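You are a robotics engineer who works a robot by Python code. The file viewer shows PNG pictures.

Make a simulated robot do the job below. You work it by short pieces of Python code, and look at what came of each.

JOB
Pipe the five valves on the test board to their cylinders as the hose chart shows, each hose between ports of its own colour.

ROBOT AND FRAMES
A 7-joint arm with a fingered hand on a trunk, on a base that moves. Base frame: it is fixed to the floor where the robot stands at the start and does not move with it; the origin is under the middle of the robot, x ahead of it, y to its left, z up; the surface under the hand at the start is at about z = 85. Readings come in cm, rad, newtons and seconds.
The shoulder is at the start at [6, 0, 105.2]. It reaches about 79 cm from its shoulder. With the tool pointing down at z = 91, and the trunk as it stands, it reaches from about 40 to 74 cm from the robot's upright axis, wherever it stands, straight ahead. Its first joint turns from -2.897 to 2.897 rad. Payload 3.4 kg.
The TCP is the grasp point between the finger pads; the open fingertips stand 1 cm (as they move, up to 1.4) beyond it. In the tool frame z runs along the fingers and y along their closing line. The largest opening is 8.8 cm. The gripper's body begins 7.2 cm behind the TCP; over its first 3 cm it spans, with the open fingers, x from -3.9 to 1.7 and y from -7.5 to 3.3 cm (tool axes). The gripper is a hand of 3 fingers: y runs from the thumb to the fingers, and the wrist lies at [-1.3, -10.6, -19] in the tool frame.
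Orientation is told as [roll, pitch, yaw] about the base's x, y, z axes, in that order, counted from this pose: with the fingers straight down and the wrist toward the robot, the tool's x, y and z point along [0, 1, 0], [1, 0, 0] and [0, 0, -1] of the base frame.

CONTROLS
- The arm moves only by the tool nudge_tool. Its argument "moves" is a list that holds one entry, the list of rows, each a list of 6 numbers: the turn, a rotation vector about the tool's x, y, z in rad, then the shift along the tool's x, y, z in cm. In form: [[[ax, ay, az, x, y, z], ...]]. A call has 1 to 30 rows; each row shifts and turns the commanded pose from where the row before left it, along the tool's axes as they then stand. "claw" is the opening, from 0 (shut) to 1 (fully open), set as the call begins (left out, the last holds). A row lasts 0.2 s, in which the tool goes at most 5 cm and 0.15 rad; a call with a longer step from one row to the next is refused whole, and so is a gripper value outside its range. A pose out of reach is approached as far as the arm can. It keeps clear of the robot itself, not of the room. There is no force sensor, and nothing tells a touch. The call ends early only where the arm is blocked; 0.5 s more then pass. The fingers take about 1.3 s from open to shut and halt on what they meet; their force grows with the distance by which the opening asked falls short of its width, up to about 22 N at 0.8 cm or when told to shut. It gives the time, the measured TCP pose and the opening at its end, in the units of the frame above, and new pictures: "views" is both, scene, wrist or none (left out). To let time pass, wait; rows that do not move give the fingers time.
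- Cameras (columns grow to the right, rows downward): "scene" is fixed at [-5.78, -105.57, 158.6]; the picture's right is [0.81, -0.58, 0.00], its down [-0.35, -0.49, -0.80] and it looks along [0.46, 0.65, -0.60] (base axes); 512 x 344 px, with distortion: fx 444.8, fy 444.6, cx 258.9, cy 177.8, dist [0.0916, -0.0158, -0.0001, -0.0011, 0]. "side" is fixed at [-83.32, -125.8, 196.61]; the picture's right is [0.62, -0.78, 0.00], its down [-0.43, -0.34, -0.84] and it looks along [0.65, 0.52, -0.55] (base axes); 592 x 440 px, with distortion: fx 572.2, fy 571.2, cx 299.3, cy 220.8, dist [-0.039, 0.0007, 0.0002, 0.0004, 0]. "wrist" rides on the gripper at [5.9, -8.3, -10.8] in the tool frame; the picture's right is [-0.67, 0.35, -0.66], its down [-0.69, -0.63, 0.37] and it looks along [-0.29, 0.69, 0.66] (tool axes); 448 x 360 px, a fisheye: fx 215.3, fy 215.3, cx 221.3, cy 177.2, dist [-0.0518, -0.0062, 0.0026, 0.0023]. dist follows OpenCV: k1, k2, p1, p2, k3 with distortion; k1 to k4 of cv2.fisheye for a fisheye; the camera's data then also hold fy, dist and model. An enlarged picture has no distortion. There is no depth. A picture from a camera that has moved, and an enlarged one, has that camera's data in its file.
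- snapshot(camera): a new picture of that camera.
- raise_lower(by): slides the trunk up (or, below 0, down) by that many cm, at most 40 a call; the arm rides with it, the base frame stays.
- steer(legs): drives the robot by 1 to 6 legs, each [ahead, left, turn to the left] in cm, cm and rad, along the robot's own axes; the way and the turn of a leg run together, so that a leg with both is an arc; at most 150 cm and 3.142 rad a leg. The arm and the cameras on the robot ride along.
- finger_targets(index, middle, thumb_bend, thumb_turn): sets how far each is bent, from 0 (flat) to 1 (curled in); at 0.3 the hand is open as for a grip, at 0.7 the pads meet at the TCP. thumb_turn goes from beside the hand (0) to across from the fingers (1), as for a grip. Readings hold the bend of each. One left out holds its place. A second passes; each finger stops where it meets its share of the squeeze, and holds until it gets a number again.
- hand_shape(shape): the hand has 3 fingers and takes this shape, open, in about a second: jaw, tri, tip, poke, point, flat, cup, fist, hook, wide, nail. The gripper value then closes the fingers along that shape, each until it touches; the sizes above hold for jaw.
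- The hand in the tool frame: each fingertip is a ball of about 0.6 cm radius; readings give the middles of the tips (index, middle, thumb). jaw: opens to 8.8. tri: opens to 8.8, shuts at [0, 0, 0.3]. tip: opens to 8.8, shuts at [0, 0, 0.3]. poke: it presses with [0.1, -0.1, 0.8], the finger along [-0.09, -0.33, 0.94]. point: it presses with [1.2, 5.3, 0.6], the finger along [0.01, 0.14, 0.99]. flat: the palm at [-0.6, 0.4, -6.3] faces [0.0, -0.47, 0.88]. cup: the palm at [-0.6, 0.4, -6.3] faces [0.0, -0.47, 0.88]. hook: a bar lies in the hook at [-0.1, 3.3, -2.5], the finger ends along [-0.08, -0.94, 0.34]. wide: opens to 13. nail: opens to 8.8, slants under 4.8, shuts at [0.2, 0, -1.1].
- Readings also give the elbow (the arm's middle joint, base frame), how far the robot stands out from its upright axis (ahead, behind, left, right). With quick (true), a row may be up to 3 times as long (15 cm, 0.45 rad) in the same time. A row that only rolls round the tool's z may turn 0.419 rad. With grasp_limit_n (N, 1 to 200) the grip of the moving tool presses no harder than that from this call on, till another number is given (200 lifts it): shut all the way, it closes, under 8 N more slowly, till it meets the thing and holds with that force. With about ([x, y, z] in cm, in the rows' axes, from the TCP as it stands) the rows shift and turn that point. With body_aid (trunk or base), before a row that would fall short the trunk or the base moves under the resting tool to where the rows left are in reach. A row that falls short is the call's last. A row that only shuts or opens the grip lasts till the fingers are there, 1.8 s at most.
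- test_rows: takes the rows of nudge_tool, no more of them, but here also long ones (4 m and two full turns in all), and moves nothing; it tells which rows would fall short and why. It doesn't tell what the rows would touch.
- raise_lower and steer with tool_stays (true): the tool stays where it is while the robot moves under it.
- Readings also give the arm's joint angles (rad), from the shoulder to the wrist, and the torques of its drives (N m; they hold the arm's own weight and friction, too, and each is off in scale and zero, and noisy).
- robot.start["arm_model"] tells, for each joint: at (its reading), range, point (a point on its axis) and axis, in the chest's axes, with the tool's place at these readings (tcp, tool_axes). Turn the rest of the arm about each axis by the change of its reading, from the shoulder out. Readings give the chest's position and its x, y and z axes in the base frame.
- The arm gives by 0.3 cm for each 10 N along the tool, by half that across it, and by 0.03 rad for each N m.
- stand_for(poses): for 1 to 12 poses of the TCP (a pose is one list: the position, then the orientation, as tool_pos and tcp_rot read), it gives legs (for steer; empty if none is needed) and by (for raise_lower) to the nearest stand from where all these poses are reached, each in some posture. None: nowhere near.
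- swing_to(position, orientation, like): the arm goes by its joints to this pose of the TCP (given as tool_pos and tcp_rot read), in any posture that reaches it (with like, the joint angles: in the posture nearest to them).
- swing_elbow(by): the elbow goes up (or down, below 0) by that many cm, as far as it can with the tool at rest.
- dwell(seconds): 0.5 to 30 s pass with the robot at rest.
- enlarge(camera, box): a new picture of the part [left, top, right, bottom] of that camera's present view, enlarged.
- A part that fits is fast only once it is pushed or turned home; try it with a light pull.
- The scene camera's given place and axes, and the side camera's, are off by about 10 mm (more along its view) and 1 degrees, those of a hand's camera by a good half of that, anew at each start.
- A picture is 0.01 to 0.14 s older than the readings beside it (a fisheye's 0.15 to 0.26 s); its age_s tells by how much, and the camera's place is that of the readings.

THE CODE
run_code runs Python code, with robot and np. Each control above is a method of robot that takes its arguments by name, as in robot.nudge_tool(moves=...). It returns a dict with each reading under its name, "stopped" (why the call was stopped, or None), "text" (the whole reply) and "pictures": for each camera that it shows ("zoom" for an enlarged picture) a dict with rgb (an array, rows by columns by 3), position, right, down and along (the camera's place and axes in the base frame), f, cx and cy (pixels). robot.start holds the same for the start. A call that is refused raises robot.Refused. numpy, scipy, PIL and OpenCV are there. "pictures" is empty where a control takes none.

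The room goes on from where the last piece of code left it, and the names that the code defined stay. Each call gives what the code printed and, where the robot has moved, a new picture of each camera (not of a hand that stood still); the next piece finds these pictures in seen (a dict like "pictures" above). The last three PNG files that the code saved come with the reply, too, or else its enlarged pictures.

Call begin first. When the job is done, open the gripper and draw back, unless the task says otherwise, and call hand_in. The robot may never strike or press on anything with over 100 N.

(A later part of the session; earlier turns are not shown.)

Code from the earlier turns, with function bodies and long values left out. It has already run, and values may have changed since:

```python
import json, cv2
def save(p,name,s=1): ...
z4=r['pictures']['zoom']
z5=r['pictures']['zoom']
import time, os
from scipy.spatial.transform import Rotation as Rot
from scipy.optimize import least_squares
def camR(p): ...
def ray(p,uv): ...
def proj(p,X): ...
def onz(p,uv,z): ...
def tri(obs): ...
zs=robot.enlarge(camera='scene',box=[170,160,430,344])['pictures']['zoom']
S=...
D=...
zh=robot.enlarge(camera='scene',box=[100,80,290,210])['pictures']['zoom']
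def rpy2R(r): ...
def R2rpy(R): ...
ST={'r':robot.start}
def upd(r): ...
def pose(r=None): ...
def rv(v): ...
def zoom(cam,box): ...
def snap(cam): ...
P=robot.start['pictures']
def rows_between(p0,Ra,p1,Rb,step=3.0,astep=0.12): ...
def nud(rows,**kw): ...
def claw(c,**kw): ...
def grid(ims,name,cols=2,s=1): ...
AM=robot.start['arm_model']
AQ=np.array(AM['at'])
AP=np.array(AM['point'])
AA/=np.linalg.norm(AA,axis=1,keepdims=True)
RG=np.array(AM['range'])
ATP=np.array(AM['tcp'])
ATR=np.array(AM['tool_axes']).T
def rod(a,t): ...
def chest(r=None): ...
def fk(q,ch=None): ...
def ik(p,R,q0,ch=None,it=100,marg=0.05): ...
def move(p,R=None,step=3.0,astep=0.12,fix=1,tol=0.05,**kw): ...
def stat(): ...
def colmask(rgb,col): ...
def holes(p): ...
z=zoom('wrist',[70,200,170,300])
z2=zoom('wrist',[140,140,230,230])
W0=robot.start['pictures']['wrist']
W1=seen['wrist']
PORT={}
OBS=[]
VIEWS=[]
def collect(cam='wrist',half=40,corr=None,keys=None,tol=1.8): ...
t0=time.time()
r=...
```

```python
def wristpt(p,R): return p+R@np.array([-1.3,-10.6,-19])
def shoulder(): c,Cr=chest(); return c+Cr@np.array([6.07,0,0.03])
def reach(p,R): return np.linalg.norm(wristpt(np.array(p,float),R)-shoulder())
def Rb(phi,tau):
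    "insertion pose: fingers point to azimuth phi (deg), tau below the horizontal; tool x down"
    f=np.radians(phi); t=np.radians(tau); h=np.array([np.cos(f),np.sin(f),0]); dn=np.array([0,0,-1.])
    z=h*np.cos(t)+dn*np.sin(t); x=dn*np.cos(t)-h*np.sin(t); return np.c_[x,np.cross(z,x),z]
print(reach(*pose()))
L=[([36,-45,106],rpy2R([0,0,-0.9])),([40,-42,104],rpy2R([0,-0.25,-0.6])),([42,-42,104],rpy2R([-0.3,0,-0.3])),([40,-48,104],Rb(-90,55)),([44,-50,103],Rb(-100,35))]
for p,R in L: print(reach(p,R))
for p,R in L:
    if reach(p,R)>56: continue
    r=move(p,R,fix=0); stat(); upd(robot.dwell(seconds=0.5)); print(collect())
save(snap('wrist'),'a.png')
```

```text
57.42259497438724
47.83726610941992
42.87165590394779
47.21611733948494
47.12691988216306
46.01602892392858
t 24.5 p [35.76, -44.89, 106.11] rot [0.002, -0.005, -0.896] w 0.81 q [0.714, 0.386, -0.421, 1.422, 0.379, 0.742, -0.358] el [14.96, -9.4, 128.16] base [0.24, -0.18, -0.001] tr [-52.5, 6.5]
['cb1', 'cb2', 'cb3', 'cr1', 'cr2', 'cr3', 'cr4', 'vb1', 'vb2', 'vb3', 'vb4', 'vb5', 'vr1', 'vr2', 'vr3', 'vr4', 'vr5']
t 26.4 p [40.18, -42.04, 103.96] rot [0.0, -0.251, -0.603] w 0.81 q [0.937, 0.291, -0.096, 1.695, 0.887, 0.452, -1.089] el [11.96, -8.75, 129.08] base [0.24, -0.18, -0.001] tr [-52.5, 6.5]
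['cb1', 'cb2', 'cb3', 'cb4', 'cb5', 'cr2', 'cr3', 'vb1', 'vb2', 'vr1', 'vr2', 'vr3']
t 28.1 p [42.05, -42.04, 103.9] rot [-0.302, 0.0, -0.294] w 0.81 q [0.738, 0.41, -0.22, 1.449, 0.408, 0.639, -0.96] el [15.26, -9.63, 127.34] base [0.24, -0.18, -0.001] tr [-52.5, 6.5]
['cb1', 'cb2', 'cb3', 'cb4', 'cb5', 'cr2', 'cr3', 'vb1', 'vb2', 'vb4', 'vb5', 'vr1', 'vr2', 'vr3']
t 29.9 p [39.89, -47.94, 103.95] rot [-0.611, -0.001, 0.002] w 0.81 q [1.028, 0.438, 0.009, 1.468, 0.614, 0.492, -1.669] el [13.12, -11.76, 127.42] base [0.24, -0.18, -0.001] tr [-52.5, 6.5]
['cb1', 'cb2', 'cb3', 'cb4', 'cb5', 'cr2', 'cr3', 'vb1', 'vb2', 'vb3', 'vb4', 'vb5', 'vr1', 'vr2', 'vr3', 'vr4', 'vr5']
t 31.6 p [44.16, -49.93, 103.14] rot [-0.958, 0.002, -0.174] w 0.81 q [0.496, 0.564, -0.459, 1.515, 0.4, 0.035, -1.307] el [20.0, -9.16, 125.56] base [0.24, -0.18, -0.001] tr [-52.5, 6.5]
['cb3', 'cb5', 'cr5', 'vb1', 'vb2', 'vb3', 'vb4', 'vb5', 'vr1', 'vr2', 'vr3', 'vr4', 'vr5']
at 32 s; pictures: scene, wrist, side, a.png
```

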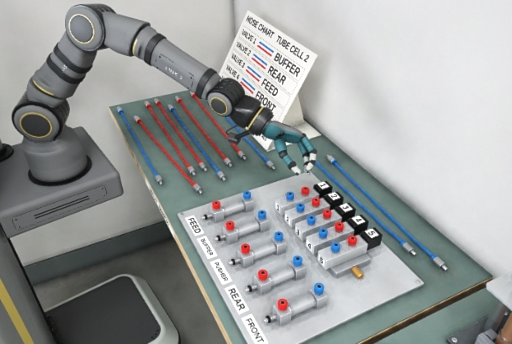

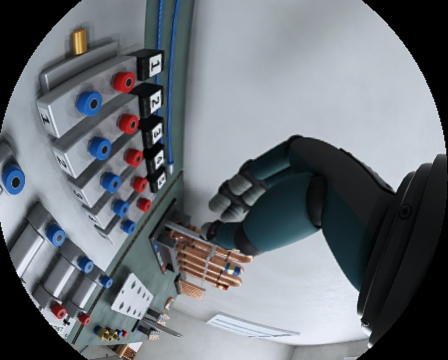

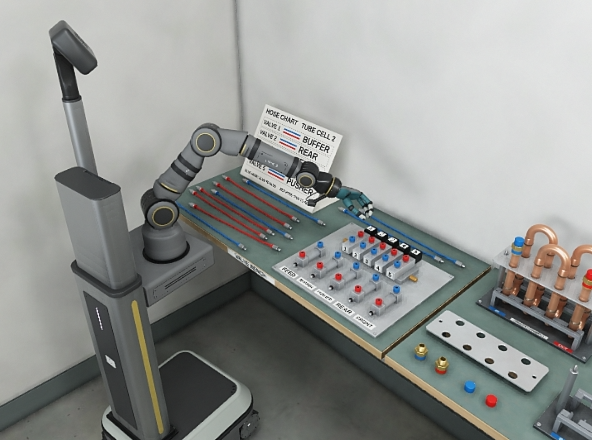

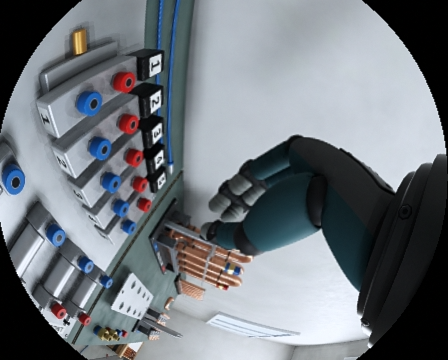

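```python
KEYS=sorted(PORT)
def ba(useviews=None,sp=0.04,sr=0.002):
    vs=[i for i,v in enumerate(VIEWS) if v['cam']=='wrist' and (useviews is None or i in useviews)]
    ob=[o for o in OBS if o[0] in vs]
    vi=np.array([vs.index(o[0]) for o in ob]); ki=np.array([KEYS.index(o[1]) for o in ob]); D=np.array([o[2] for o in ob])
    VP=np.array([VIEWS[i]['pos'] for i in vs]); VR=np.array([VIEWS[i]['R'] for i in vs])
    def f(x,full=False):
        X=x[:60].reshape(20,3); t=x[60:63]; w=x[63:66]; dv=x[66:].reshape(-1,6)
        c=np.einsum('nij,nj->ni',VR[vi],X[ki]-VP[vi]-dv[vi,:3]); c=Rot.from_rotvec(dv[vi,3:]).apply(c)
        c=(c-t)@rv(w).T; c/=np.linalg.norm(c,axis=1,keepdims=True); e=np.cross(c,D)
        if full: return e,dv
        return np.r_[e.ravel()/0.0006,dv[:,:3].ravel()/sp,dv[:,3:].ravel()/sr,t/0.6,w/0.012]
    x0=np.r_[np.array([PORT[k] for k in KEYS]).ravel(),np.zeros(6+6*len(vs))]
    s=least_squares(f,x0,loss='soft_l1',x_scale='jac'); e,dv=f(s.x,True)
    return s.x,e,dv,ob
x,e,dv,ob=ba()
print('t',x[60:63],'w deg',np.degrees(x[63:66])); print('res mrad',np.percentile(np.linalg.norm(e,axis=1),[50,90,99,100])*1000)
print(np.c_[dv[:,:3]*10,dv[:,3:]*1000])
for k,X in zip(KEYS,x[:60].reshape(20,3)): print(k,X)
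a=zoom('scene',[200,80,330,185]); b=zoom('side',[285,160,385,230]); grid([a,b],'a.png')
```

```text
t [ 0.01 -0.14  0.12] w deg [-0.17  0.25 -0.31]
res mrad [0.21 0.54 0.87 1.73]
[[-0.33 -0.   -0.04  2.38  1.93  0.79]
 [-0.08 -0.68 -0.35  0.31  1.71 -0.03]
 [ 0.21  0.22 -0.42 -0.22 -0.1  -2.37]
 [-0.12 -0.15 -0.13 -1.21 -1.17 -0.05]
 [ 0.08  0.74  0.17 -0.7   0.51  0.27]
 [ 0.15  0.1   0.13 -1.97 -1.66 -0.88]
 [-0.09 -0.33  0.23  0.38 -1.68 -0.41]
 [-0.14  0.26  0.95  0.2   0.48  1.24]
 [ 0.81 -0.02  0.31  1.47 -0.58  0.64]
 [-0.1  -0.1  -1.35 -0.38  0.74  0.  ]]
cb1 [ 38.86 -37.11  90.49]
cb2 [ 37.77 -44.82  90.46]
cb3 [ 36.69 -52.52  90.46]
cb4 [ 35.59 -60.3   90.41]
cb5 [ 34.5  -68.03  90.41]
cr1 [ 30.95 -35.99  90.47]
cr2 [ 29.86 -43.7   90.47]
cr3 [ 28.77 -51.4   90.48]
cr4 [ 27.68 -59.13  90.46]
cr5 [ 26.58 -66.87  90.45]
vb1 [ 46.08 -44.59  91.84]
vb2 [ 45.44 -49.16  91.82]
vb3 [ 44.8  -53.7   91.83]
vb4 [ 44.15 -58.27  91.83]
vb5 [ 43.51 -62.82  91.83]
vr1 [ 50.25 -45.19  91.81]
vr2 [ 49.61 -49.75  91.8 ]
vr3 [ 48.96 -54.31  91.81]
vr4 [ 48.32 -58.86  91.8 ]
vr5 [ 47.67 -63.41  91.81]
at 32 s; pictures: a.png
```

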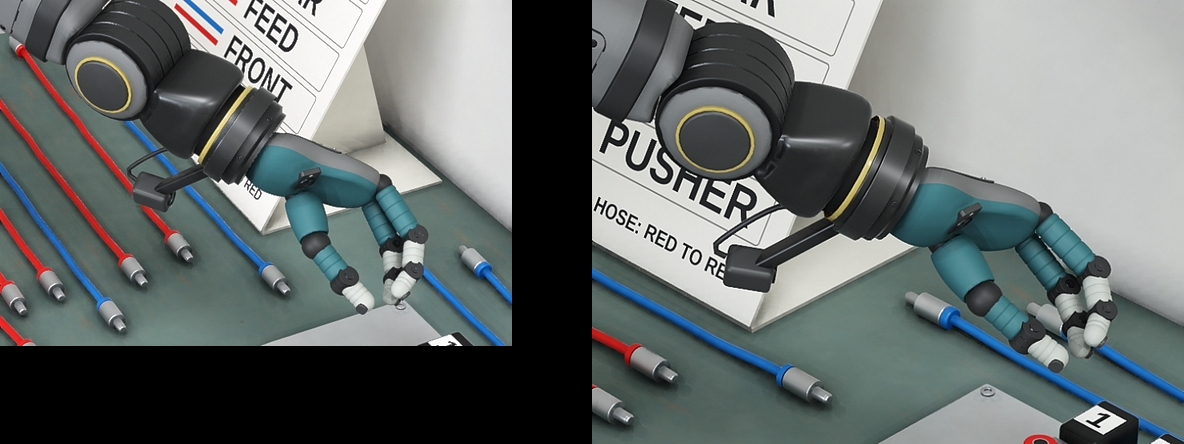

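```python
XP=dict(zip(KEYS,x[:60].reshape(20,3)))
def gridm(g):
    a=np.array([np.cos(g[0]),np.sin(g[0]),0]); b=np.array([-a[1],a[0],0]); o={}
    for i in range(5):
        o['cr%d'%(i+1)]=g[1:4]-b*i*g[7]; o['cb%d'%(i+1)]=o['cr%d'%(i+1)]+a*g[8]
        o['vb%d'%(i+1)]=g[4:7]-b*i*g[9]; o['vr%d'%(i+1)]=o['vb%d'%(i+1)]+a*g[10]
    return o
s=least_squares(lambda g:np.concatenate([gridm(g)[k]-XP[k] for k in KEYS]),np.r_[-0.14,XP['cr1'],XP['vb1'],7.8,8,4.6,4.2]); G=s.x
print(np.round(G,3).tolist(),np.abs(s.fun).max()); PORT.update(gridm(G))
CAL={'wrist':(x[60:63].copy(),x[63:66].copy()),'scene':(np.zeros(3),np.zeros(3)),'side':(np.zeros(3),np.zeros(3))}
def camof(p):
    if np.linalg.norm(np.array(p['position'])-P['scene']['position'])<0.1: return 'scene'
    if np.linalg.norm(np.array(p['position'])-P['side']['position'])<0.1: return 'side'
    return 'wrist'
def cor(p,cal=None):
    if p.get('corrected'): return p
    t,w=cal or CAL[camof(p)]; R=camR(p); R2=rv(w)@R; q=dict(p)
    q['position']=np.array(p['position'])+R.T@t; q['right'],q['down'],q['along']=R2; q['corrected']=True
    return q
FX={'scene':[],'side':[]}
for k in S:
    for i,(a,b) in enumerate(zip(S[k],D[k])):
        FX['scene'].append((PORT[k+str(i+1)],camR(zs)@ray(zs,a))); FX['side'].append((PORT[k+str(i+1)],camR(z5)@ray(z5,b)))
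def pnp(cam,obs,sig=0.0005):
    X=np.array([o[0] for o in obs]); Dd=np.array([o[1] for o in obs])
    def f(v):
        q=cor(P[cam],(v[:3],v[3:])); c=(X-q['position'])@camR(q).T; c/=np.linalg.norm(c,axis=1,keepdims=True)
        return np.r_[np.cross(c,Dd).ravel()/sig,v[:3]/1.5,v[3:]/0.02]
    s=least_squares(f,np.zeros(6),loss='soft_l1'); CAL[cam]=(s.x[:3],s.x[3:]); print(cam,s.x[:3],np.degrees(s.x[3:]),'rms mrad',s.fun[:-6].std()*sig*1000)
for c in FX: pnp(c,FX[c])
for c,h in (('scene',30),('side',32)):
    n=len(OBS); g=collect(c,half=h,corr=cor); print(g)
    FX[c]=[(PORT[o[1]],o[2]) for o in OBS[n:]]; pnp(c,FX[c],0.0001)
HN=[((160,264),(252,315)),((261,289),(369,320)),((245,241),(326,280)),((275,229),(351,264)),((324,254),(413,278)),((342,218),(411,243)),((379,199),(436,219)),((455,224),(526,231))]
HF=[((101,102),(77,169)),((128,63),(77,123)),((154,56),(101,111)),((190,72),(154,122)),((209,49),(160,95)),((247,35),(193,73)),((298,53),(264,85))]
for a,b in HN+HF:
    X,e=tri([(cor(zh),a),(cor(z4),b)]); print(X,np.array(e))
save(snap('scene'),'a.png')
```

```text
[-0.141, 30.953, -35.975, 90.457, 46.086, -44.6, 91.819, 7.803, 7.994, 4.601, 4.208] 0.047413899292394035
scene [-0.48  1.04 -0.83] [0.26 0.11 0.35] rms mrad 0.3694131668293513
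side [ 0.51 -0.22 -0.52] [-0.41  0.23 -0.21] rms mrad 0.13047040974086108
['cb1', 'cb2', 'cb3', 'cb4', 'cb5', 'cr1', 'cr2', 'cr3', 'cr4', 'cr5', 'vb1', 'vb2', 'vb3', 'vb4', 'vb5', 'vr1', 'vr2', 'vr3', 'vr4', 'vr5']
scene [-0.38  0.26 -0.63] [0.75 0.14 0.12] rms mrad 0.05641003161790821
['cb1', 'cb2', 'cb3', 'cb4', 'cb5', 'cr1', 'cr2', 'cr3', 'cr4', 'cr5', 'vb1', 'vb2', 'vb3', 'vb4', 'vb5', 'vr1', 'vr2', 'vr3', 'vr4', 'vr5']
side [ 0.29 -0.11 -0.2 ] [-0.39  0.16 -0.07] rms mrad 0.034321887262867626
[ 26.3  -14.16  85.67] [0. 0.]
[ 32.56 -23.58  85.74] [0. 0.]
[ 34.97 -15.96  85.85] [0.02 0.02]
[ 38.32 -16.31  86.15] [0.04 0.04]
[ 40.36 -22.62  85.99] [0.01 0.01]
[ 45.18 -18.37  85.91] [0.03 0.03]
[ 50.56 -17.29  85.6 ] [0. 0.]
[ 54.22 -26.12  85.89] [0.05 0.05]
[34.35 19.2  85.69] [0.06 0.06]
[41.24 26.74 85.54] [0.05 0.05]
[44.85 26.72 85.46] [0.03 0.03]
[46.72 20.12 85.51] [0.01 0.01]
[51.35 23.87 85.69] [0.06 0.06]
[57.3  24.48 85.74] [0.02 0.02]
[59.98 15.69 86.02] [0.03 0.03]
at 32 s; pictures: a.png
```

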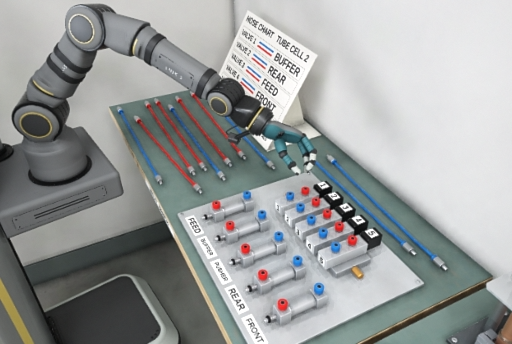

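```python
def ortho(pics,x0,x1,y0,y1,z,res=0.1,gridstep=10):
    xs=np.arange(x1,x0,-res); ys=np.arange(y1,y0,-res); YY,XX=np.meshgrid(ys,xs)
    X=np.c_[XX.ravel(),YY.ravel(),np.full(XX.size,z)]; out=np.zeros(XX.shape+(3,),np.uint8)
    for p in pics:
        p=cor(p); u=proj(p,X).reshape(XX.shape+(2,)).astype(np.float32); H,W=p['rgb'].shape[:2]
        ok=(u[...,0]>=0)&(u[...,0]<W-1)&(u[...,1]>=0)&(u[...,1]<H-1)
        im=cv2.remap(p['rgb'],u[...,0],u[...,1],cv2.INTER_LINEAR); out[ok]=im[ok]
    if gridstep:
        for gx in np.arange(np.ceil(x0/gridstep)*gridstep,x1,gridstep):
            r=int((x1-gx)/res); out[r:r+1,::3]=(255,255,0); cv2.putText(out,'%g'%gx,(2,r-2),0,0.4,(255,255,0),1)
        for gy in np.arange(np.ceil(y0/gridstep)*gridstep,y1,gridstep):
            c=int((y1-gy)/res); out[::3,c:c+1]=(255,255,0); cv2.putText(out,'%g'%gy,(c+2,12),0,0.4,(255,255,0),1)
    return out
pics=[snap('side'),snap('scene'),zoom('scene',[100,70,340,220]),zoom('scene',[270,110,512,320]),zoom('scene',[160,170,420,344])]
save(ortho(pics,10,90,-100,45,85.0,0.125),'a.png')
def zat(cam,X,half=None):
    p=cor(P[cam]) if cam!='wrist' else cor(snap('wrist')); u=proj(p,X); H,W=p['rgb'].shape[:2]
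    half=half or {'scene':28,'side':36,'wrist':36}[cam]; u=np.clip(u,half,[W-half,H-half])
    return cor(zoom(cam,[u[0]-half,u[1]-half,u[0]+half,u[1]+half]))
def crop(p,X,h=80,s=4):
    u=proj(p,X); x0=int(round(u[0]))-h; y0=int(round(u[1]))-h
    M=np.array([[s,0,-s*x0],[0,s,-s*y0]],float); q=dict(p)
    q['rgb']=cv2.warpAffine(p['rgb'],M,(2*h*s,2*h*s),flags=cv2.INTER_CUBIC); q['f']=p['f']*s; q['cx']=(p['cx']-x0)*s; q['cy']=(p['cy']-y0)*s; q.pop('fy',None)
    return q
za=zat('scene',[32.56,-23.58,85.74]); zb=zat('side',[32.56,-23.58,85.74]); print(za['f'],zb['f'])
ca=crop(za,[32.56,-23.58,85.74],70,4); cb=crop(zb,[32.56,-23.58,85.74],70,4); grid([ca,cb],'b.png')
```

```text
2749.7 3522.2
at 32 s; pictures: a.png, b.png
```

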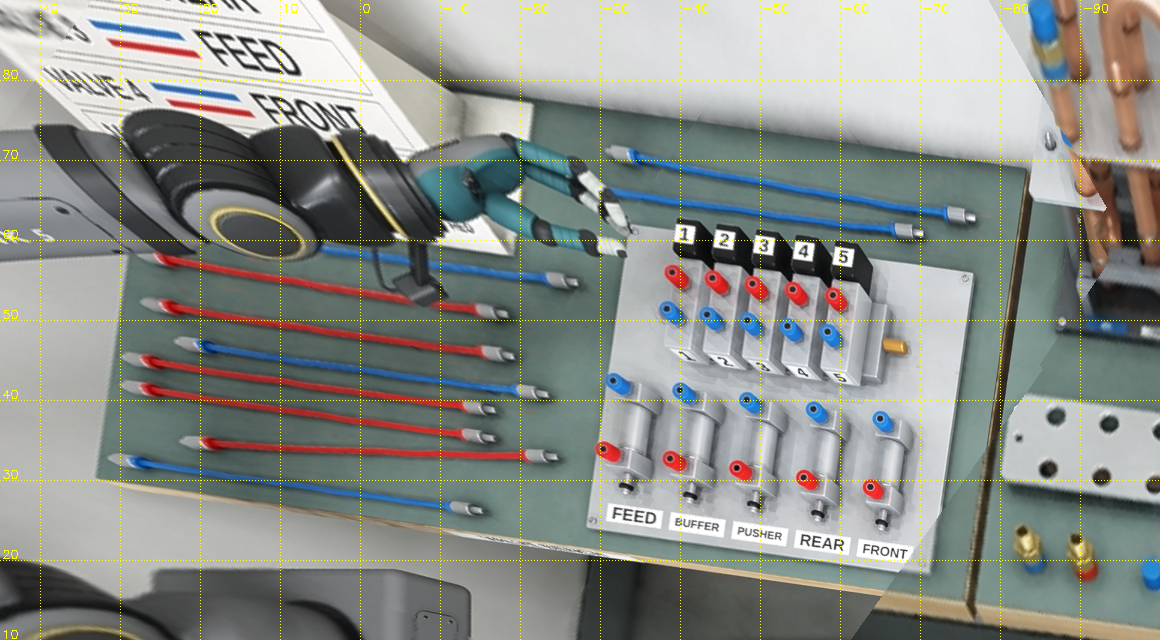

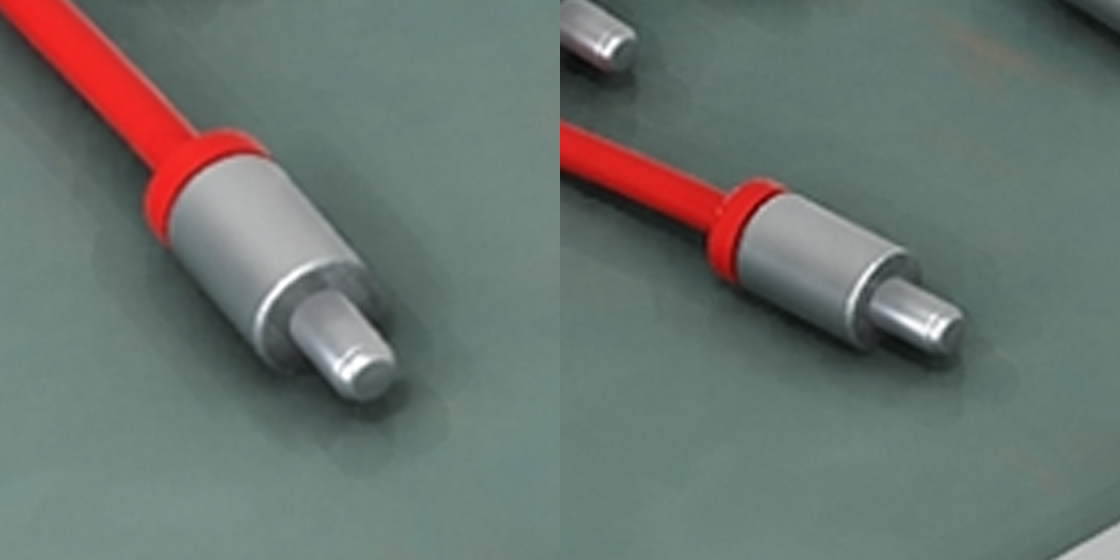

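```python
def Rp(sig,tau,roll=0):
    "pick pose: stem points to azimuth sig (deg); tool leans tau toward the stem; roll about the plug axis"
    s=np.radians(sig); t=np.radians(tau); u=np.array([np.cos(s),np.sin(s),0]); dn=np.array([0,0,-1.])
    z=u*np.sin(t)+dn*np.cos(t); x=u*np.cos(t)-dn*np.sin(t); return rv(u*np.radians(roll))@np.c_[x,np.cross(z,x),z]
def test(path,start=None):
    p0,Ra=start or pose(); rows=[]
    for p,R in path:
        p=np.array(p,float); rows+=rows_between(p0,Ra,p,R,400,3.2); p0,Ra=p,R
    r=robot.test_rows(moves=[rows]); return r['text']
path=[([46,-30,106],rpy2R([-0.3,0,0])),([46,0,104],Rp(85,15)),([46.7,20,96],Rp(82,30))]
print(test(path))
for p,R in path: r=move(p,R,fix=0); stat()
upd(robot.dwell(seconds=0.5))
X=np.array([46.7,20.1,85.75]); w1=zat('wrist',X,36); s1=crop(zat('scene',X),X,60,4); s2=crop(zat('side',X),X,60,4)
grid([w1,s1,s2],'a.png',3)
```

```text
every row is in reach
fingertips at the last pose, as now bent (base frame): [[47.7, 20.3, 95.8], [47.6, 19.1, 95.0], [45.5, 20.2, 95.5]]
t 34.5 p [45.8, -29.98, 105.94] rot [-0.305, 0.002, -0.002] w 0.81 q [0.328, 0.201, -0.44, 1.679, 0.515, 0.663, -1.141] el [13.26, -3.96, 130.2] base [0.24, -0.18, -0.001] tr [-52.5, 6.5]
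t 37.3 p [45.92, -0.21, 103.97] rot [0.265, -0.005, -0.088] w 0.81 q [0.017, -0.148, -0.157, 2.138, 0.482, 0.553, -0.339] el [5.33, -0.49, 131.41] base [0.24, -0.18, -0.001] tr [-52.5, 6.5]
t 39.7 p [46.86, 20.07, 95.95] rot [0.518, 0.008, -0.14] w 0.81 q [-0.129, 0.105, 0.244, 2.225, 1.023, 0.038, -0.325] el [11.63, 1.48, 130.92] base [0.24, -0.18, -0.001] tr [-52.5, 6.5]
at 40 s; pictures: scene, wrist, side, a.png
```

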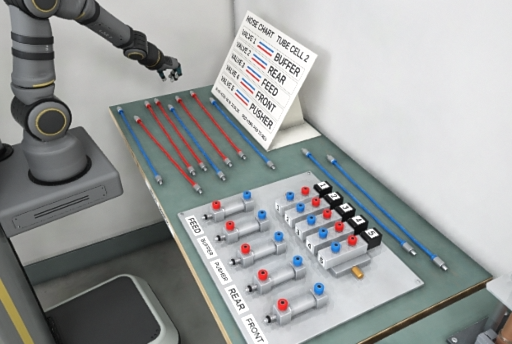

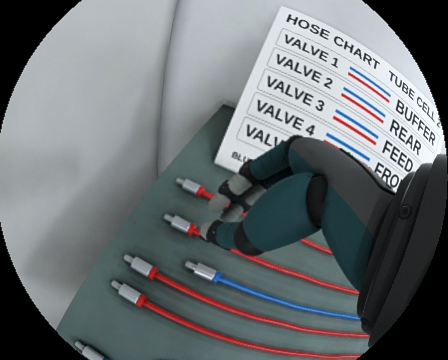

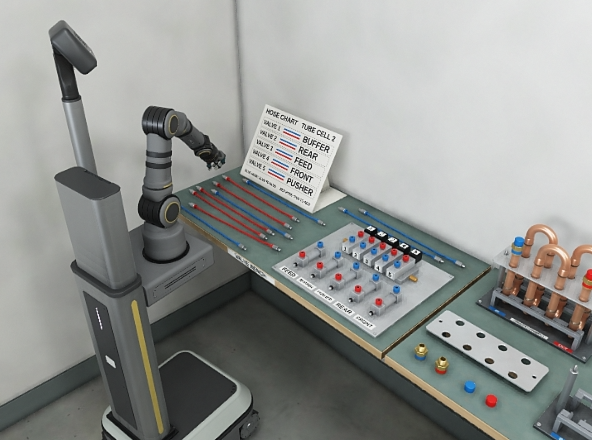

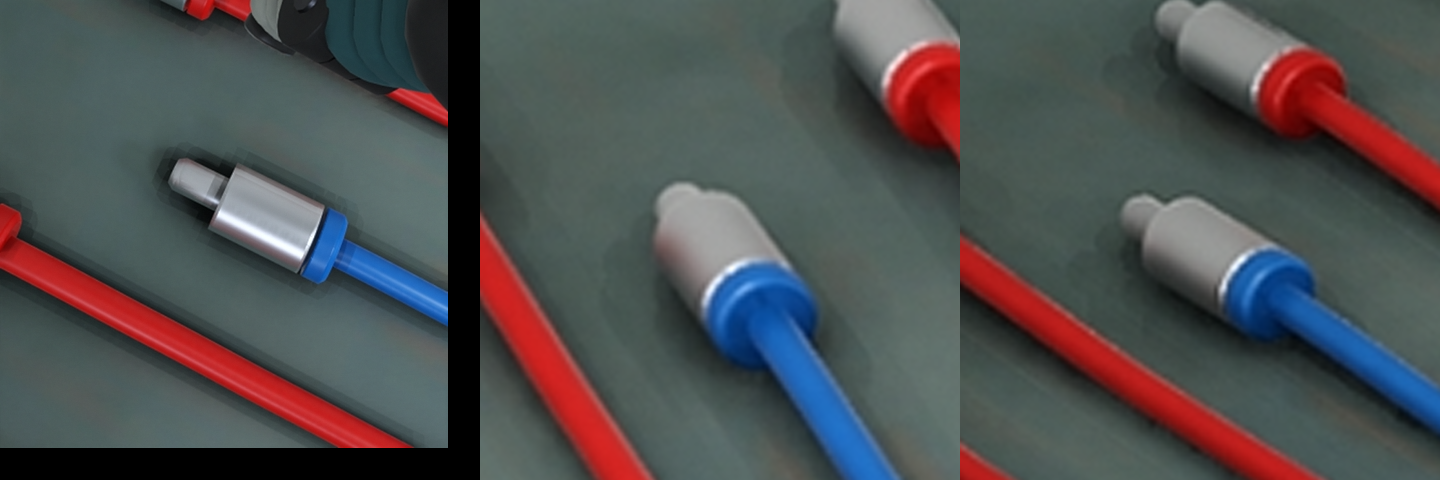

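```python
def unit(v): v=np.array(v,float); return v/np.linalg.norm(v)
def sample(p,X):
    sh=X.shape[:-1]; u=proj(p,X.reshape(-1,3)).reshape(sh+(2,)).astype(np.float32)
    if u.ndim==2: return cv2.remap(p['rgb'].astype(np.float32),u[None,:,0],u[None,:,1],cv2.INTER_LINEAR,borderMode=cv2.BORDER_REPLICATE)[0]
    return cv2.remap(p['rgb'],u[...,0],u[...,1],cv2.INTER_CUBIC)
def planeview(p,o,u,s0=-4,s1=2.5,hw=1.5,res=0.01,ticks=True):
    v=unit(np.cross(o-p['position'],u)); ss=np.arange(s0,s1,res); tt=np.arange(-hw,hw,res)
    im=sample(p,o+ss[None,:,None]*u+tt[:,None,None]*v).copy()
    if ticks:
        for s in np.arange(np.ceil(s0*2)/2,s1,0.5): im[::8,int(round((s-s0)/res))]=(255,255,0)
        for t in np.arange(-hw,hw,0.5): im[int(round((t+hw)/res)),::8]=(255,255,0)
    return im
Xr,e=tri([(w1,(326,246)),(s1,(283,308)),(s2,(310,292))]); print(Xr,e)
Xt=onz(w1,(172,174),Xr[2]); u=unit(Xt-Xr); print(Xt,u)
save(planeview(w1,Xr,u,-2,4.5,1.5,0.005),'a.png')
pz=zat('wrist',Xr)
```

```text
[46.21 17.98 85.77] [0.056190685883993764, 0.0701799201726072, 0.022282421102660068]
[46.58 21.61 85.77] [0.1  0.99 0.  ]
at 40 s; pictures: a.png
```

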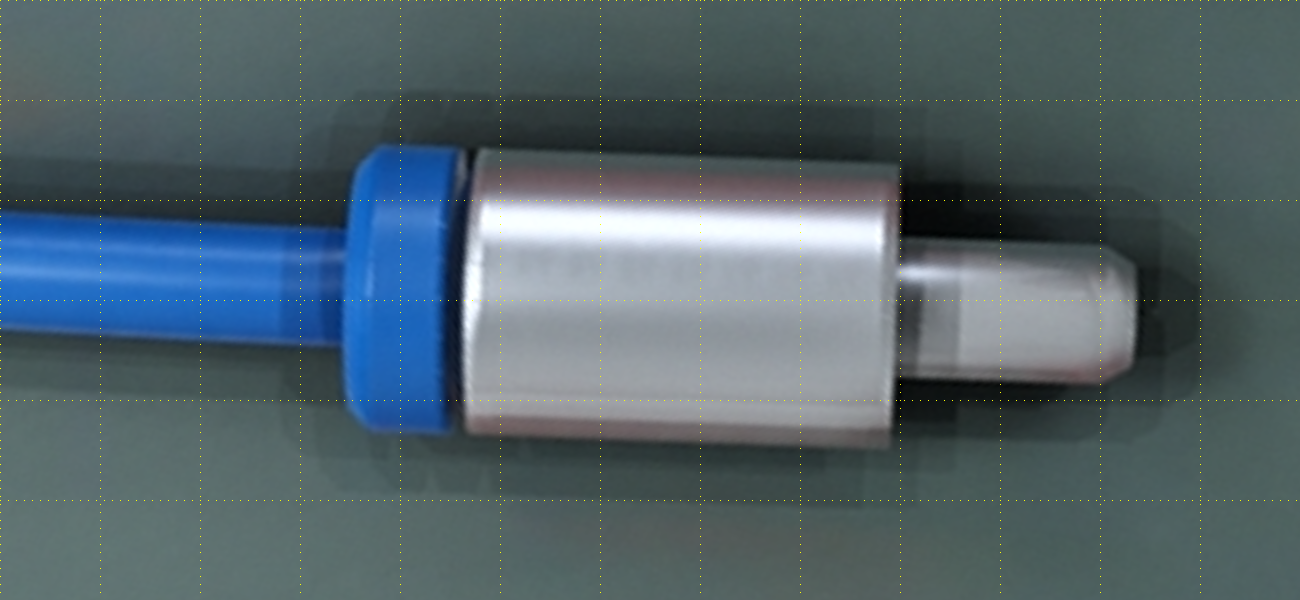

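```python
from scipy.optimize import minimize
def plug_edges(c,o,u,parts='tsfbmr',srange=(-9,9)):
    "edge points, tangents and weights of a plug (o = shoulder centre, u toward the stem) seen from c"
    v=c-o; e1=v-u*(v@u); dist=np.linalg.norm(e1); e1/=dist; e2=np.cross(u,e1); cs=v@u
    Pt=[];Tn=[];Wt=[]
    def side(r,ss,w):
        a=np.arccos(r/dist)
        for sg in (1,-1):
            for s in ss: Pt.append((s,r,sg*a)); Tn.append(0); Wt.append(w)
    def rim(s,r,a0,a1,n,w):
        for a in np.linspace(a0,a1,n): Pt.append((s,r,a)); Tn.append(1); Wt.append(w)
    k=cs/dist
    if 's' in parts: side(0.35,np.linspace(min(0.8,max(0.12,-k*0.7+0.08)),1.0,9),1)
    if 'b' in parts: side(0.705,np.r_[np.linspace(-2.0,-0.08,16),-2.3,-2.4,-2.5],1)
    if 't' in parts:
        if k>0: rim(1.2,0.24,np.pi-1.2,np.pi+1.2,6,1)
        else: rim(1.2,0.24,-1.2,1.2,6,1) if k>-0.9 else rim(1.05,0.35,-1.2,1.2,6,1)
    if 'f' in parts:
        rim(0,0.68,-1.3,1.3,10,0.8)
        if k>0.1: rim(0,0.68,1.7,2.45,3,1); rim(0,0.68,-2.45,-1.7,3,1)
    if 'm' in parts: rim(-2.15,0.705,-1.3,1.3,10,0.8)
    if 'r' in parts:
        if k>0.1: rim(-2.62,0.7,-1.3,1.3,10,0.8)
        else: rim(-2.66,0.66,1.7,2.55,4,1); rim(-2.66,0.66,-2.55,-1.7,4,1)
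    Pt=np.array(Pt); Tn=np.array(Tn); Wt=np.array(Wt,float); m=(Pt[:,0]>=srange[0])&(Pt[:,0]<=srange[1]); Pt=Pt[m];Tn=Tn[m];Wt=Wt[m]
    return Pt,Tn,Wt
def plug_pts(c,o,u,E):
    Pt,Tn,Wt=E; v=c-o; e1=unit(v-u*(v@u)); e2=np.cross(u,e1); ca=np.cos(Pt[:,2])[:,None]; sa=np.sin(Pt[:,2])[:,None]
    X=o+Pt[:,:1]*u+Pt[:,1:2]*(ca*e1+sa*e2); T=np.where(Tn[:,None]==0,u,-sa*e1+ca*e2); return X,T
def prep(p,sig):
    im=cv2.GaussianBlur(np.sqrt(p['rgb'].astype(np.float32)+4)*16,(0,0),sig)
    return np.concatenate([cv2.Sobel(im,cv2.CV_32F,1,0,ksize=1),cv2.Sobel(im,cv2.CV_32F,0,1,ksize=1)],2)*sig
def bil(im,u):
    x=np.clip(u[:,0],0,im.shape[1]-1.001); y=np.clip(u[:,1],0,im.shape[0]-1.001); i=x.astype(int); j=y.astype(int); a=(x-i)[:,None]; b=(y-j)[:,None]
    return im[j,i]*(1-a)*(1-b)+im[j,i+1]*a*(1-b)+im[j+1,i]*(1-a)*b+im[j+1,i+1]*a*b
def fproj(p,X):
    if '_R' not in p: p['_R']=camR(p)
    c=(X-p['position'])@p['_R'].T; return c[:,:2]/c[:,2:]*p['f']+[p['cx'],p['cy']]
def escore(p,Gm,o,u,E):
    X,T=plug_pts(p['position'],o,u,E); a=fproj(p,X); t=fproj(p,X+0.01*T)-a; t/=np.linalg.norm(t,axis=1,keepdims=True)+1e-12
    g=bil(Gm,a); gn=np.linalg.norm(g[:,:3]*t[:,1:2]-g[:,3:]*t[:,:1],axis=1)
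    return (E[2]*gn/(gn+40)).sum()
def fit_plug(pics,mk,x0,sc,parts='tsfbmr',srange=(-9,9),prior=None,coarse=True,nrand=300):
    "mk(x)->(o,u); sc = search scale of each parameter"
    x=np.array(x0,float); sc=np.array(sc,float); rng=np.random.default_rng(0)
    for blur in ((0.06,0.03,0.015) if coarse else (0.03,0.015)):
        o,u=mk(x); Gs=[prep(p,max(0.7,blur*p['f']/np.linalg.norm(o-p['position']))) for p in pics]
        Es=[plug_edges(p['position'],o,u,parts,srange) for p in pics]
        def f(y):
            o,u=mk(y); return -sum(escore(p,g,o,u,E) for p,g,E in zip(pics,Gs,Es))+(prior(y) if prior else 0)
        st=[x]
        if blur==0.06:
            c=[x+sc*rng.normal(size=len(x))*0.6 for _ in range(nrand)]; v=[f(y) for y in c]; st+=[c[i] for i in np.argsort(v)[:4]]
        rs=[minimize(f,y,method='Nelder-Mead',options={'initial_simplex':np.vstack([y,y+np.diag(sc)*min(0.3,blur*5)]),'xatol':1e-3,'fatol':1e-3,'maxfev':400}) for y in st]
        b=min(rs,key=lambda r:r.fun); x=b.x
    return x,-b.fun/sum(E[2].sum() for E in Es)
def overlay(p,o,u,parts='tsfbmr',srange=(-9,9),size=400,span=3.0,cen=-0.8):
    h=int(span*p['f']/np.linalg.norm(o-p['position'])); s=size/(2*h); uu=proj(p,o+cen*u); M=np.array([[s,0,size/2-s*uu[0]],[0,s,size/2-s*uu[1]]])
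    im=cv2.warpAffine(p['rgb'],M,(size,size),flags=cv2.INTER_CUBIC)
    X,_=plug_pts(p['position'],o,u,plug_edges(p['position'],o,u,parts,srange))
    for a in (proj(p,X)-uu)*s+size/2: cv2.circle(im,(int(round(a[0]*16)),int(round(a[1]*16))),20,(255,255,0),-1,cv2.LINE_AA,4)
    return im
def dirv(az,el=0): return np.array([np.cos(az)*np.cos(el),np.sin(az)*np.cos(el),np.sin(el)])
mk5=lambda x:(x[:3],dirv(x[3],x[4]))
zs1=zat('scene',X); zs2=zat('side',X); t0=time.time()
x,sc=fit_plug([w1,zs1,zs2],mk5,np.r_[Xr+2.45*u,1.44,0],[.2,.2,.2,.1,.05]); print(x,np.degrees(x[3:]),sc,time.time()-t0)
o,u=mk5(x); grid([overlay(p,o,u) for p in (w1,zs1,zs2)],'a.png',3)
for c in (0.45,0.35,0.28,0.22,0.16,0.1):
    r=claw(c); T=[r['fingertips']]+[upd(robot.dwell(seconds=0.5))['fingertips'] for _ in range(2)]; print(c,r['width'],r['bend'],np.mean(T,0).round(2).tolist(),np.std(T,0).max().round(3))
```

```text
[46.51 20.41 85.75  1.44  0.01] [82.25  0.79] 0.43901193216262846 2.584514617919922
0.45 3.64 [0.52, 0.52, 0.53, 1.0] [[0.48, 2.54, 0.39], [-0.82, 2.47, 0.39], [0.06, -2.69, 0.33]] 0.0
0.35 3.08 [0.55, 0.56, 0.56, 1.0] [[0.51, 2.12, 0.43], [-0.98, 2.08, 0.29], [-0.03, -2.28, 0.33]] 0.0
0.28 2.37 [0.6, 0.59, 0.6, 1.0] [[0.5, 1.78, 0.31], [-0.87, 1.9, 0.34], [0.05, -1.85, 0.27]] 0.066
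0.22 1.94 [0.67, 0.63, 0.63, 1.0] [[0.54, 1.38, 0.24], [-0.91, 1.59, 0.27], [0.03, -1.34, 0.15]] 0.385
0.16 1.28 [0.63, 0.63, 0.64, 1.0] [[0.52, 1.35, 0.39], [-0.84, 1.3, 0.45], [-0.03, -1.26, 0.28]] 0.066
0.1 0.78 [0.7, 0.69, 0.66, 1.0] [[0.51, 0.9, 0.26], [-0.9, 0.93, 0.27], [0.03, -0.85, 0.14]] 0.368
at 52 s; pictures: scene, wrist, side, a.png
```

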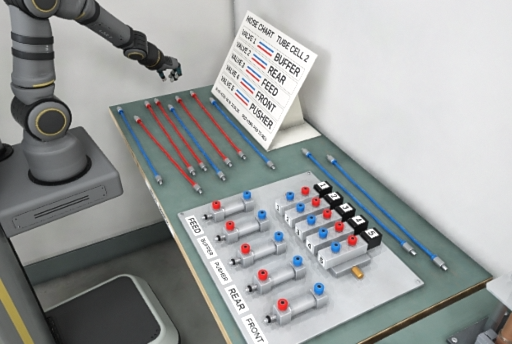

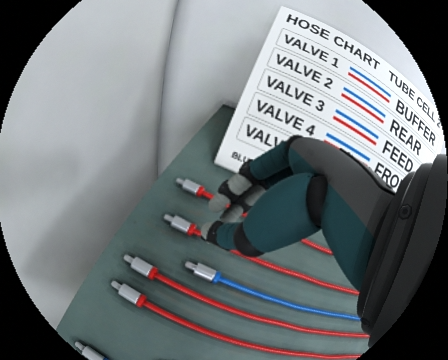

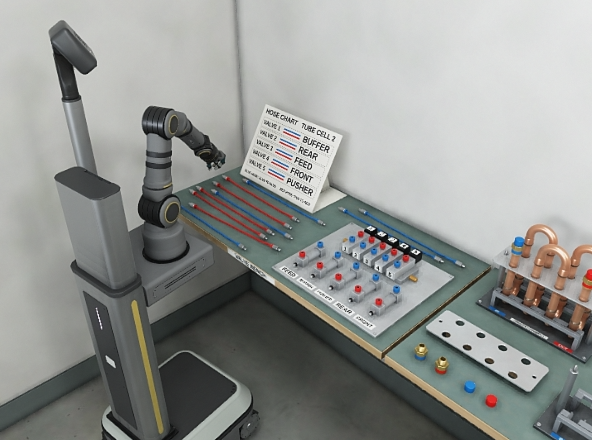

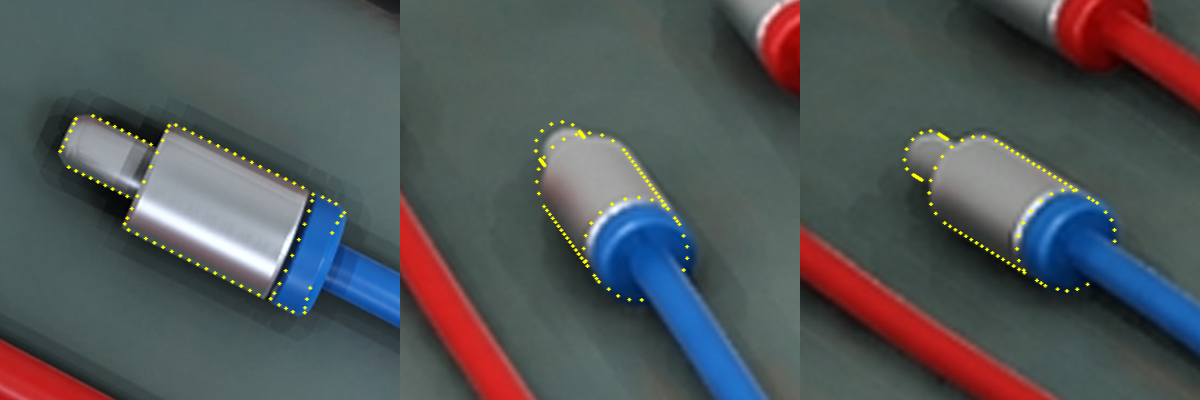

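```python
def pickpose(o,u,tau=30,roll=-8,sgrip=1.25,h=0.42):
    sig=np.degrees(np.arctan2(u[1],u[0])); R=Rp(sig,tau,roll)
    el=np.arcsin(u[2]); R=rv(unit(np.cross(u,[0,0,1]))*el)@R
    n=R@np.array([np.sin(np.radians(tau)),0,-np.cos(np.radians(tau))])
    return o-sgrip*u+h*n,R
def tipsw():
    p,R=pose(); return np.array(ST['r']['fingertips'])@R.T+p
u[2]=0; u=unit(u); pg,Rg=pickpose(o,u); print(pg)
claw(0.33)
move(pg+[0,0,2.5],Rg); stat(); upd(robot.dwell(seconds=0.5))
w1=zat('wrist',o-u*0.8,36)
x,sc=fit_plug([w1],lambda x:(np.r_[x[:2],85.75],dirv(x[2])),np.r_[o[:2],1.44],[.1,.1,.05]); print(x,sc)
o,u=np.r_[x[:2],85.75],dirv(x[2]); pg,Rg=pickpose(o,u); print(pg)
move(pg+[0,0,0.6],Rg,step=1.0); move(pg,Rg,step=0.3); stat(); print(tipsw())
w2=zat('wrist',o-u*0.8,36)
r=claw(0.0); stat(); print(r['fingertips'],r['bend']); upd(robot.dwell(seconds=0.5))
w3=zat('wrist',o-u*0.8,36); s1=crop(zat('scene',o),o-u,112,2)
grid([overlay(w1,o,u,size=448),w2,w3,s1],'a.png',2)
```

```text
[46.28 19.18 86.17]
t 55.3 p [46.36, 19.23, 88.67] rot [0.526, -0.137, -0.138] w 2.76 q [0.569, 0.531, 0.972, 2.36, 0.426, -0.531, -0.084] el [19.86, -5.48, 126.96] base [0.24, -0.18, -0.001] tr [-52.5, 6.5]
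[46.41 20.4   1.44] 0.33941897074484645
[46.19 19.17 86.17]
t 59.3 p [46.21, 19.09, 86.29] rot [0.52, -0.142, -0.117] w 2.96 q [0.536, 0.634, 0.918, 2.353, 0.351, -0.6, -0.098] el [21.9, -6.21, 125.25] base [0.24, -0.18, -0.001] tr [-52.5, 6.5]
[[48.24 19.49 86.51]
 [48.32 18.2  85.77]
 [44.28 19.55 85.89]]
t 60.6 p [46.47, 19.07, 86.37] rot [0.519, -0.153, -0.118] w 0.89 q [0.534, 0.634, 0.918, 2.351, 0.347, -0.609, -0.098] el [21.85, -6.57, 124.96] base [0.25, -0.18, -0.001] tr [-52.5, 6.5]
[[0.46, 0.72, 0.45], [-0.94, 1.13, 0.44], [-0.02, -1.49, 0.13]] [0.67, 0.65, 0.63, 1.0]
at 61 s; pictures: scene, wrist, side, a.png
```

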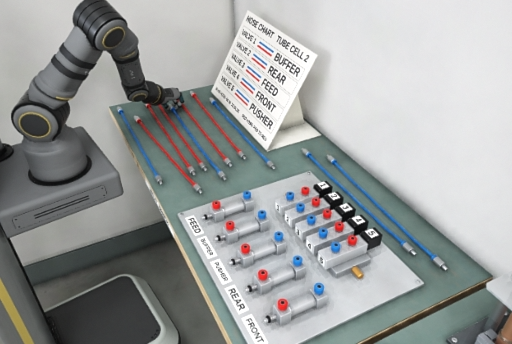

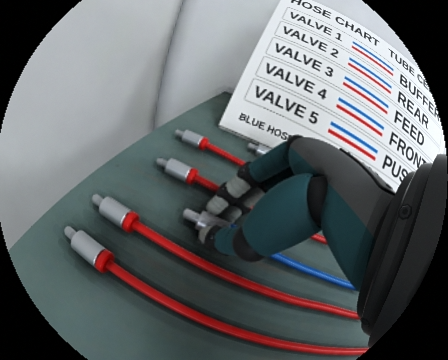

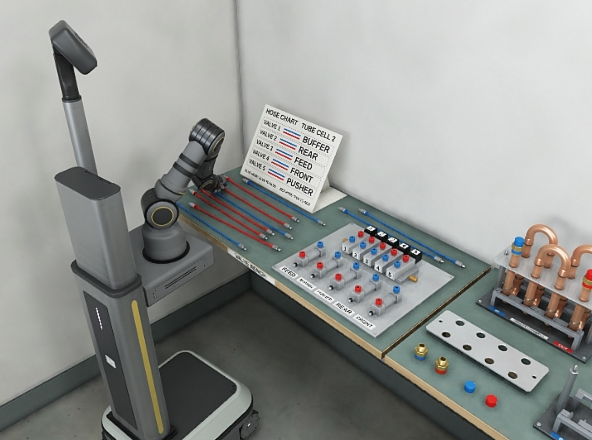

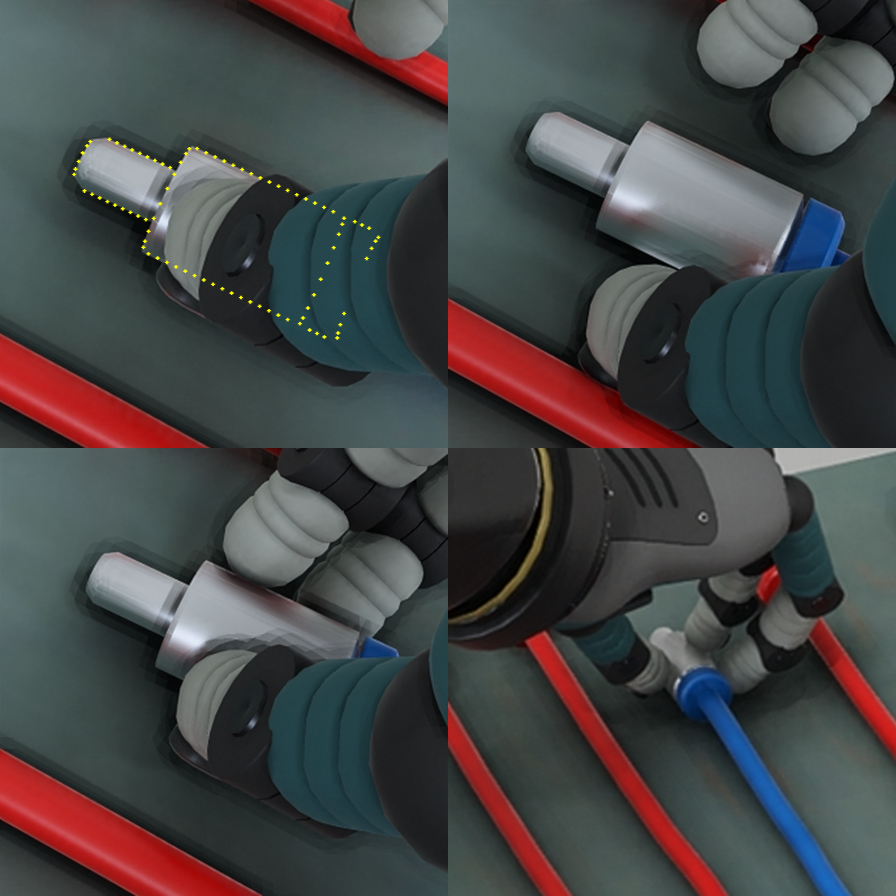

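```python
p,R=pose()
move(p+[0,0,3],R,step=0.8,fix=0); upd(robot.dwell(seconds=0.5)); stat(); print(ST['r']['fingertips'],ST['r']['bend'])
HB=[216-36,220-36,216+36,220+36]
w1=cor(zoom('wrist',[174,184,246,256]))
move(p+[0,-3,14],R,step=2,fix=0); upd(robot.dwell(seconds=1)); stat(); print(ST['r']['fingertips'],ST['r']['bend'])
w2=cor(zoom('wrist',[174,184,246,256]))
s1=zoom('scene',[110,50,270,190]); s2=zoom('side',[170,130,310,250])
grid([w1,w2,s1,s2],'a.png',2)
```

```text
t 63.1 p [46.27, 19.18, 89.15] rot [0.523, -0.144, -0.12] w 0.0 q [0.576, 0.506, 0.979, 2.365, 0.408, -0.511, -0.068] el [19.43, -5.36, 126.97] base [0.24, -0.18, -0.001] tr [-52.5, 6.5]
[[0.57, 0.06, 0.33], [-0.79, -0.01, 0.14], [-0.17, -0.01, 0.1]] [0.71, 0.72, 0.71, 1.0]
t 66.1 p [46.47, 16.07, 100.42] rot [0.526, -0.158, -0.122] w 0.0 q [1.81, 0.176, 2.114, 2.347, 0.325, -0.054, 0.164] el [8.19, -3.26, 130.84] base [0.24, -0.18, -0.001] tr [-52.5, 6.5]
[[0.57, -0.1, 0.16], [-0.87, 0.06, 0.39], [-0.11, 0.16, 0.15]] [0.71, 0.71, 0.7, 1.0]
at 66 s; pictures: scene, wrist, side, a.png
```

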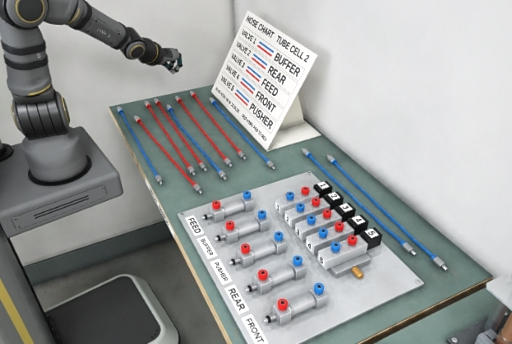

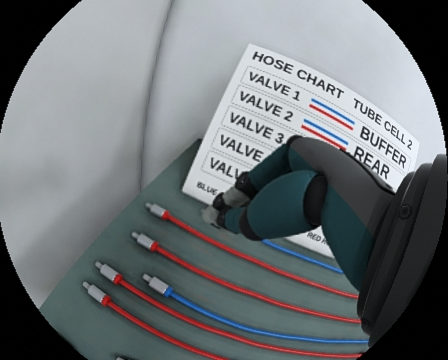

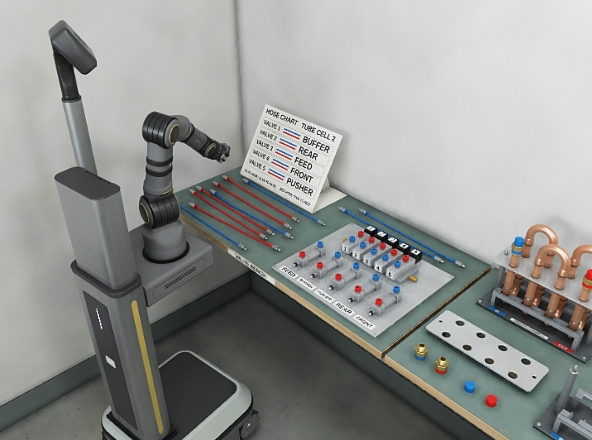

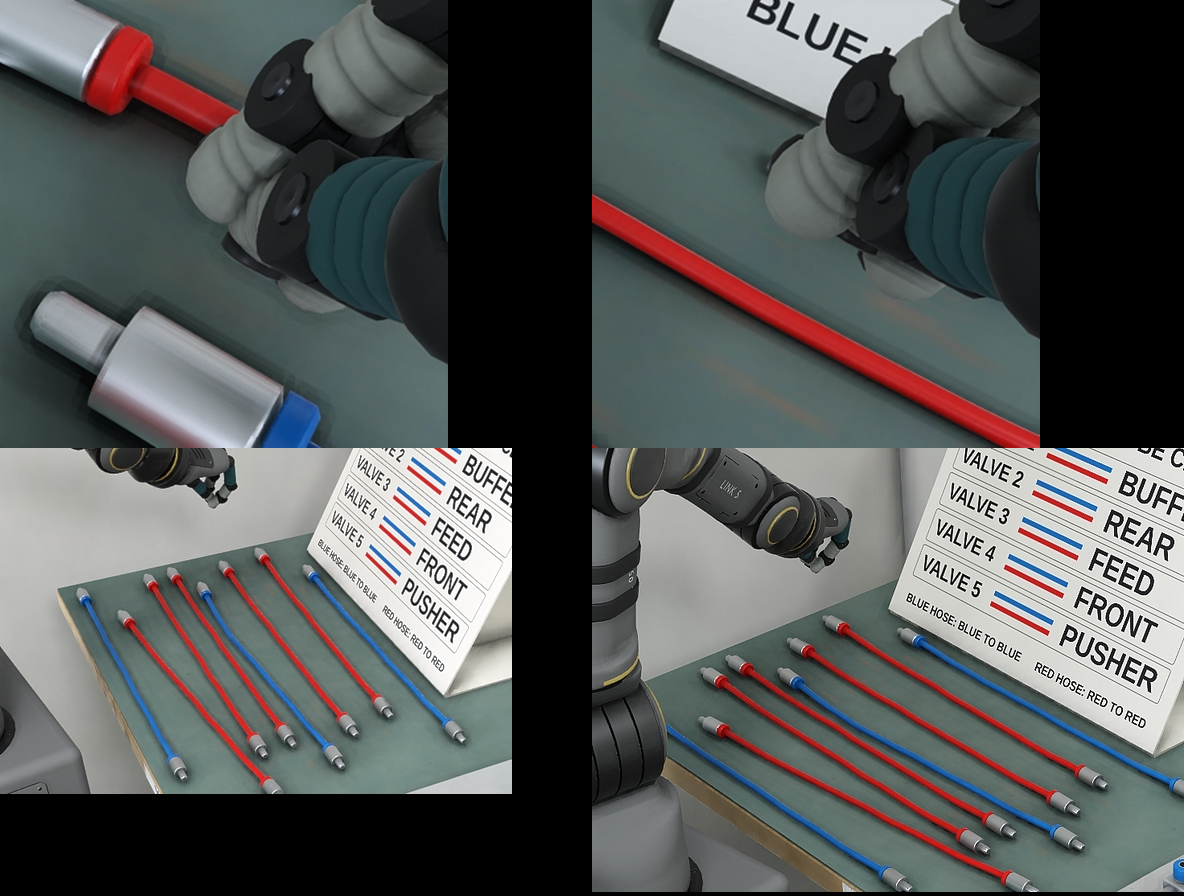

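```python
def find_lying(X,az,z=85.75,cams=('scene','side'),sc=0.5,show=None):
    "X near the shoulder of a plug lying at height z, az (deg) of its stem"
    X=np.r_[X[:2],z]; pics=[zat(c,X-dirv(np.radians(az))*0.8) for c in cams]
    x,s=fit_plug(pics,lambda x:(np.r_[x[:2],z],dirv(x[2])),np.r_[X[:2],np.radians(az)],[sc,sc,0.15],nrand=1200)
    o,u=np.r_[x[:2],z],dirv(x[2])
    if show is not None: show+= [overlay(p,o,u) for p in pics]
    return o,u,s
upd(robot.hand_shape(shape='tip'))
for c in (0.45,0.33,0.2,0.33):
    claw(c); r=upd(robot.dwell(seconds=0.5)); print(c,r['width'],r['bend'],r['fingertips'])
sh=[]; o,u,s=find_lying([46.1,20.4],82,cams=('wrist','scene','side'),show=sh); print(o,u,s); grid(sh,'a.png',3)
```

```text
0.45 3.78 [0.51, 0.93, 0.53, 1.0] [[-0.05, 2.62, 0.31], [-0.63, -0.29, -3.96], [-0.02, -2.58, 0.32]]
0.33 3.02 [0.56, 0.93, 0.57, 1.0] [[0.02, 2.05, 0.34], [-0.78, -0.32, -3.89], [-0.02, -2.11, 0.14]]
0.2 1.93 [0.62, 0.93, 0.62, 1.0] [[-0.07, 1.4, 0.26], [-0.67, -0.25, -4.05], [-0.04, -1.61, 0.25]]
0.33 3.0 [0.57, 0.93, 0.57, 1.0] [[0.03, 1.93, 0.3], [-0.67, -0.25, -4.05], [0.03, -2.11, 0.23]]
[46.1  20.59 85.75] [0.22 0.98 0.  ] 0.42038790668853815
at 75 s; pictures: scene, wrist, side, a.png
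```

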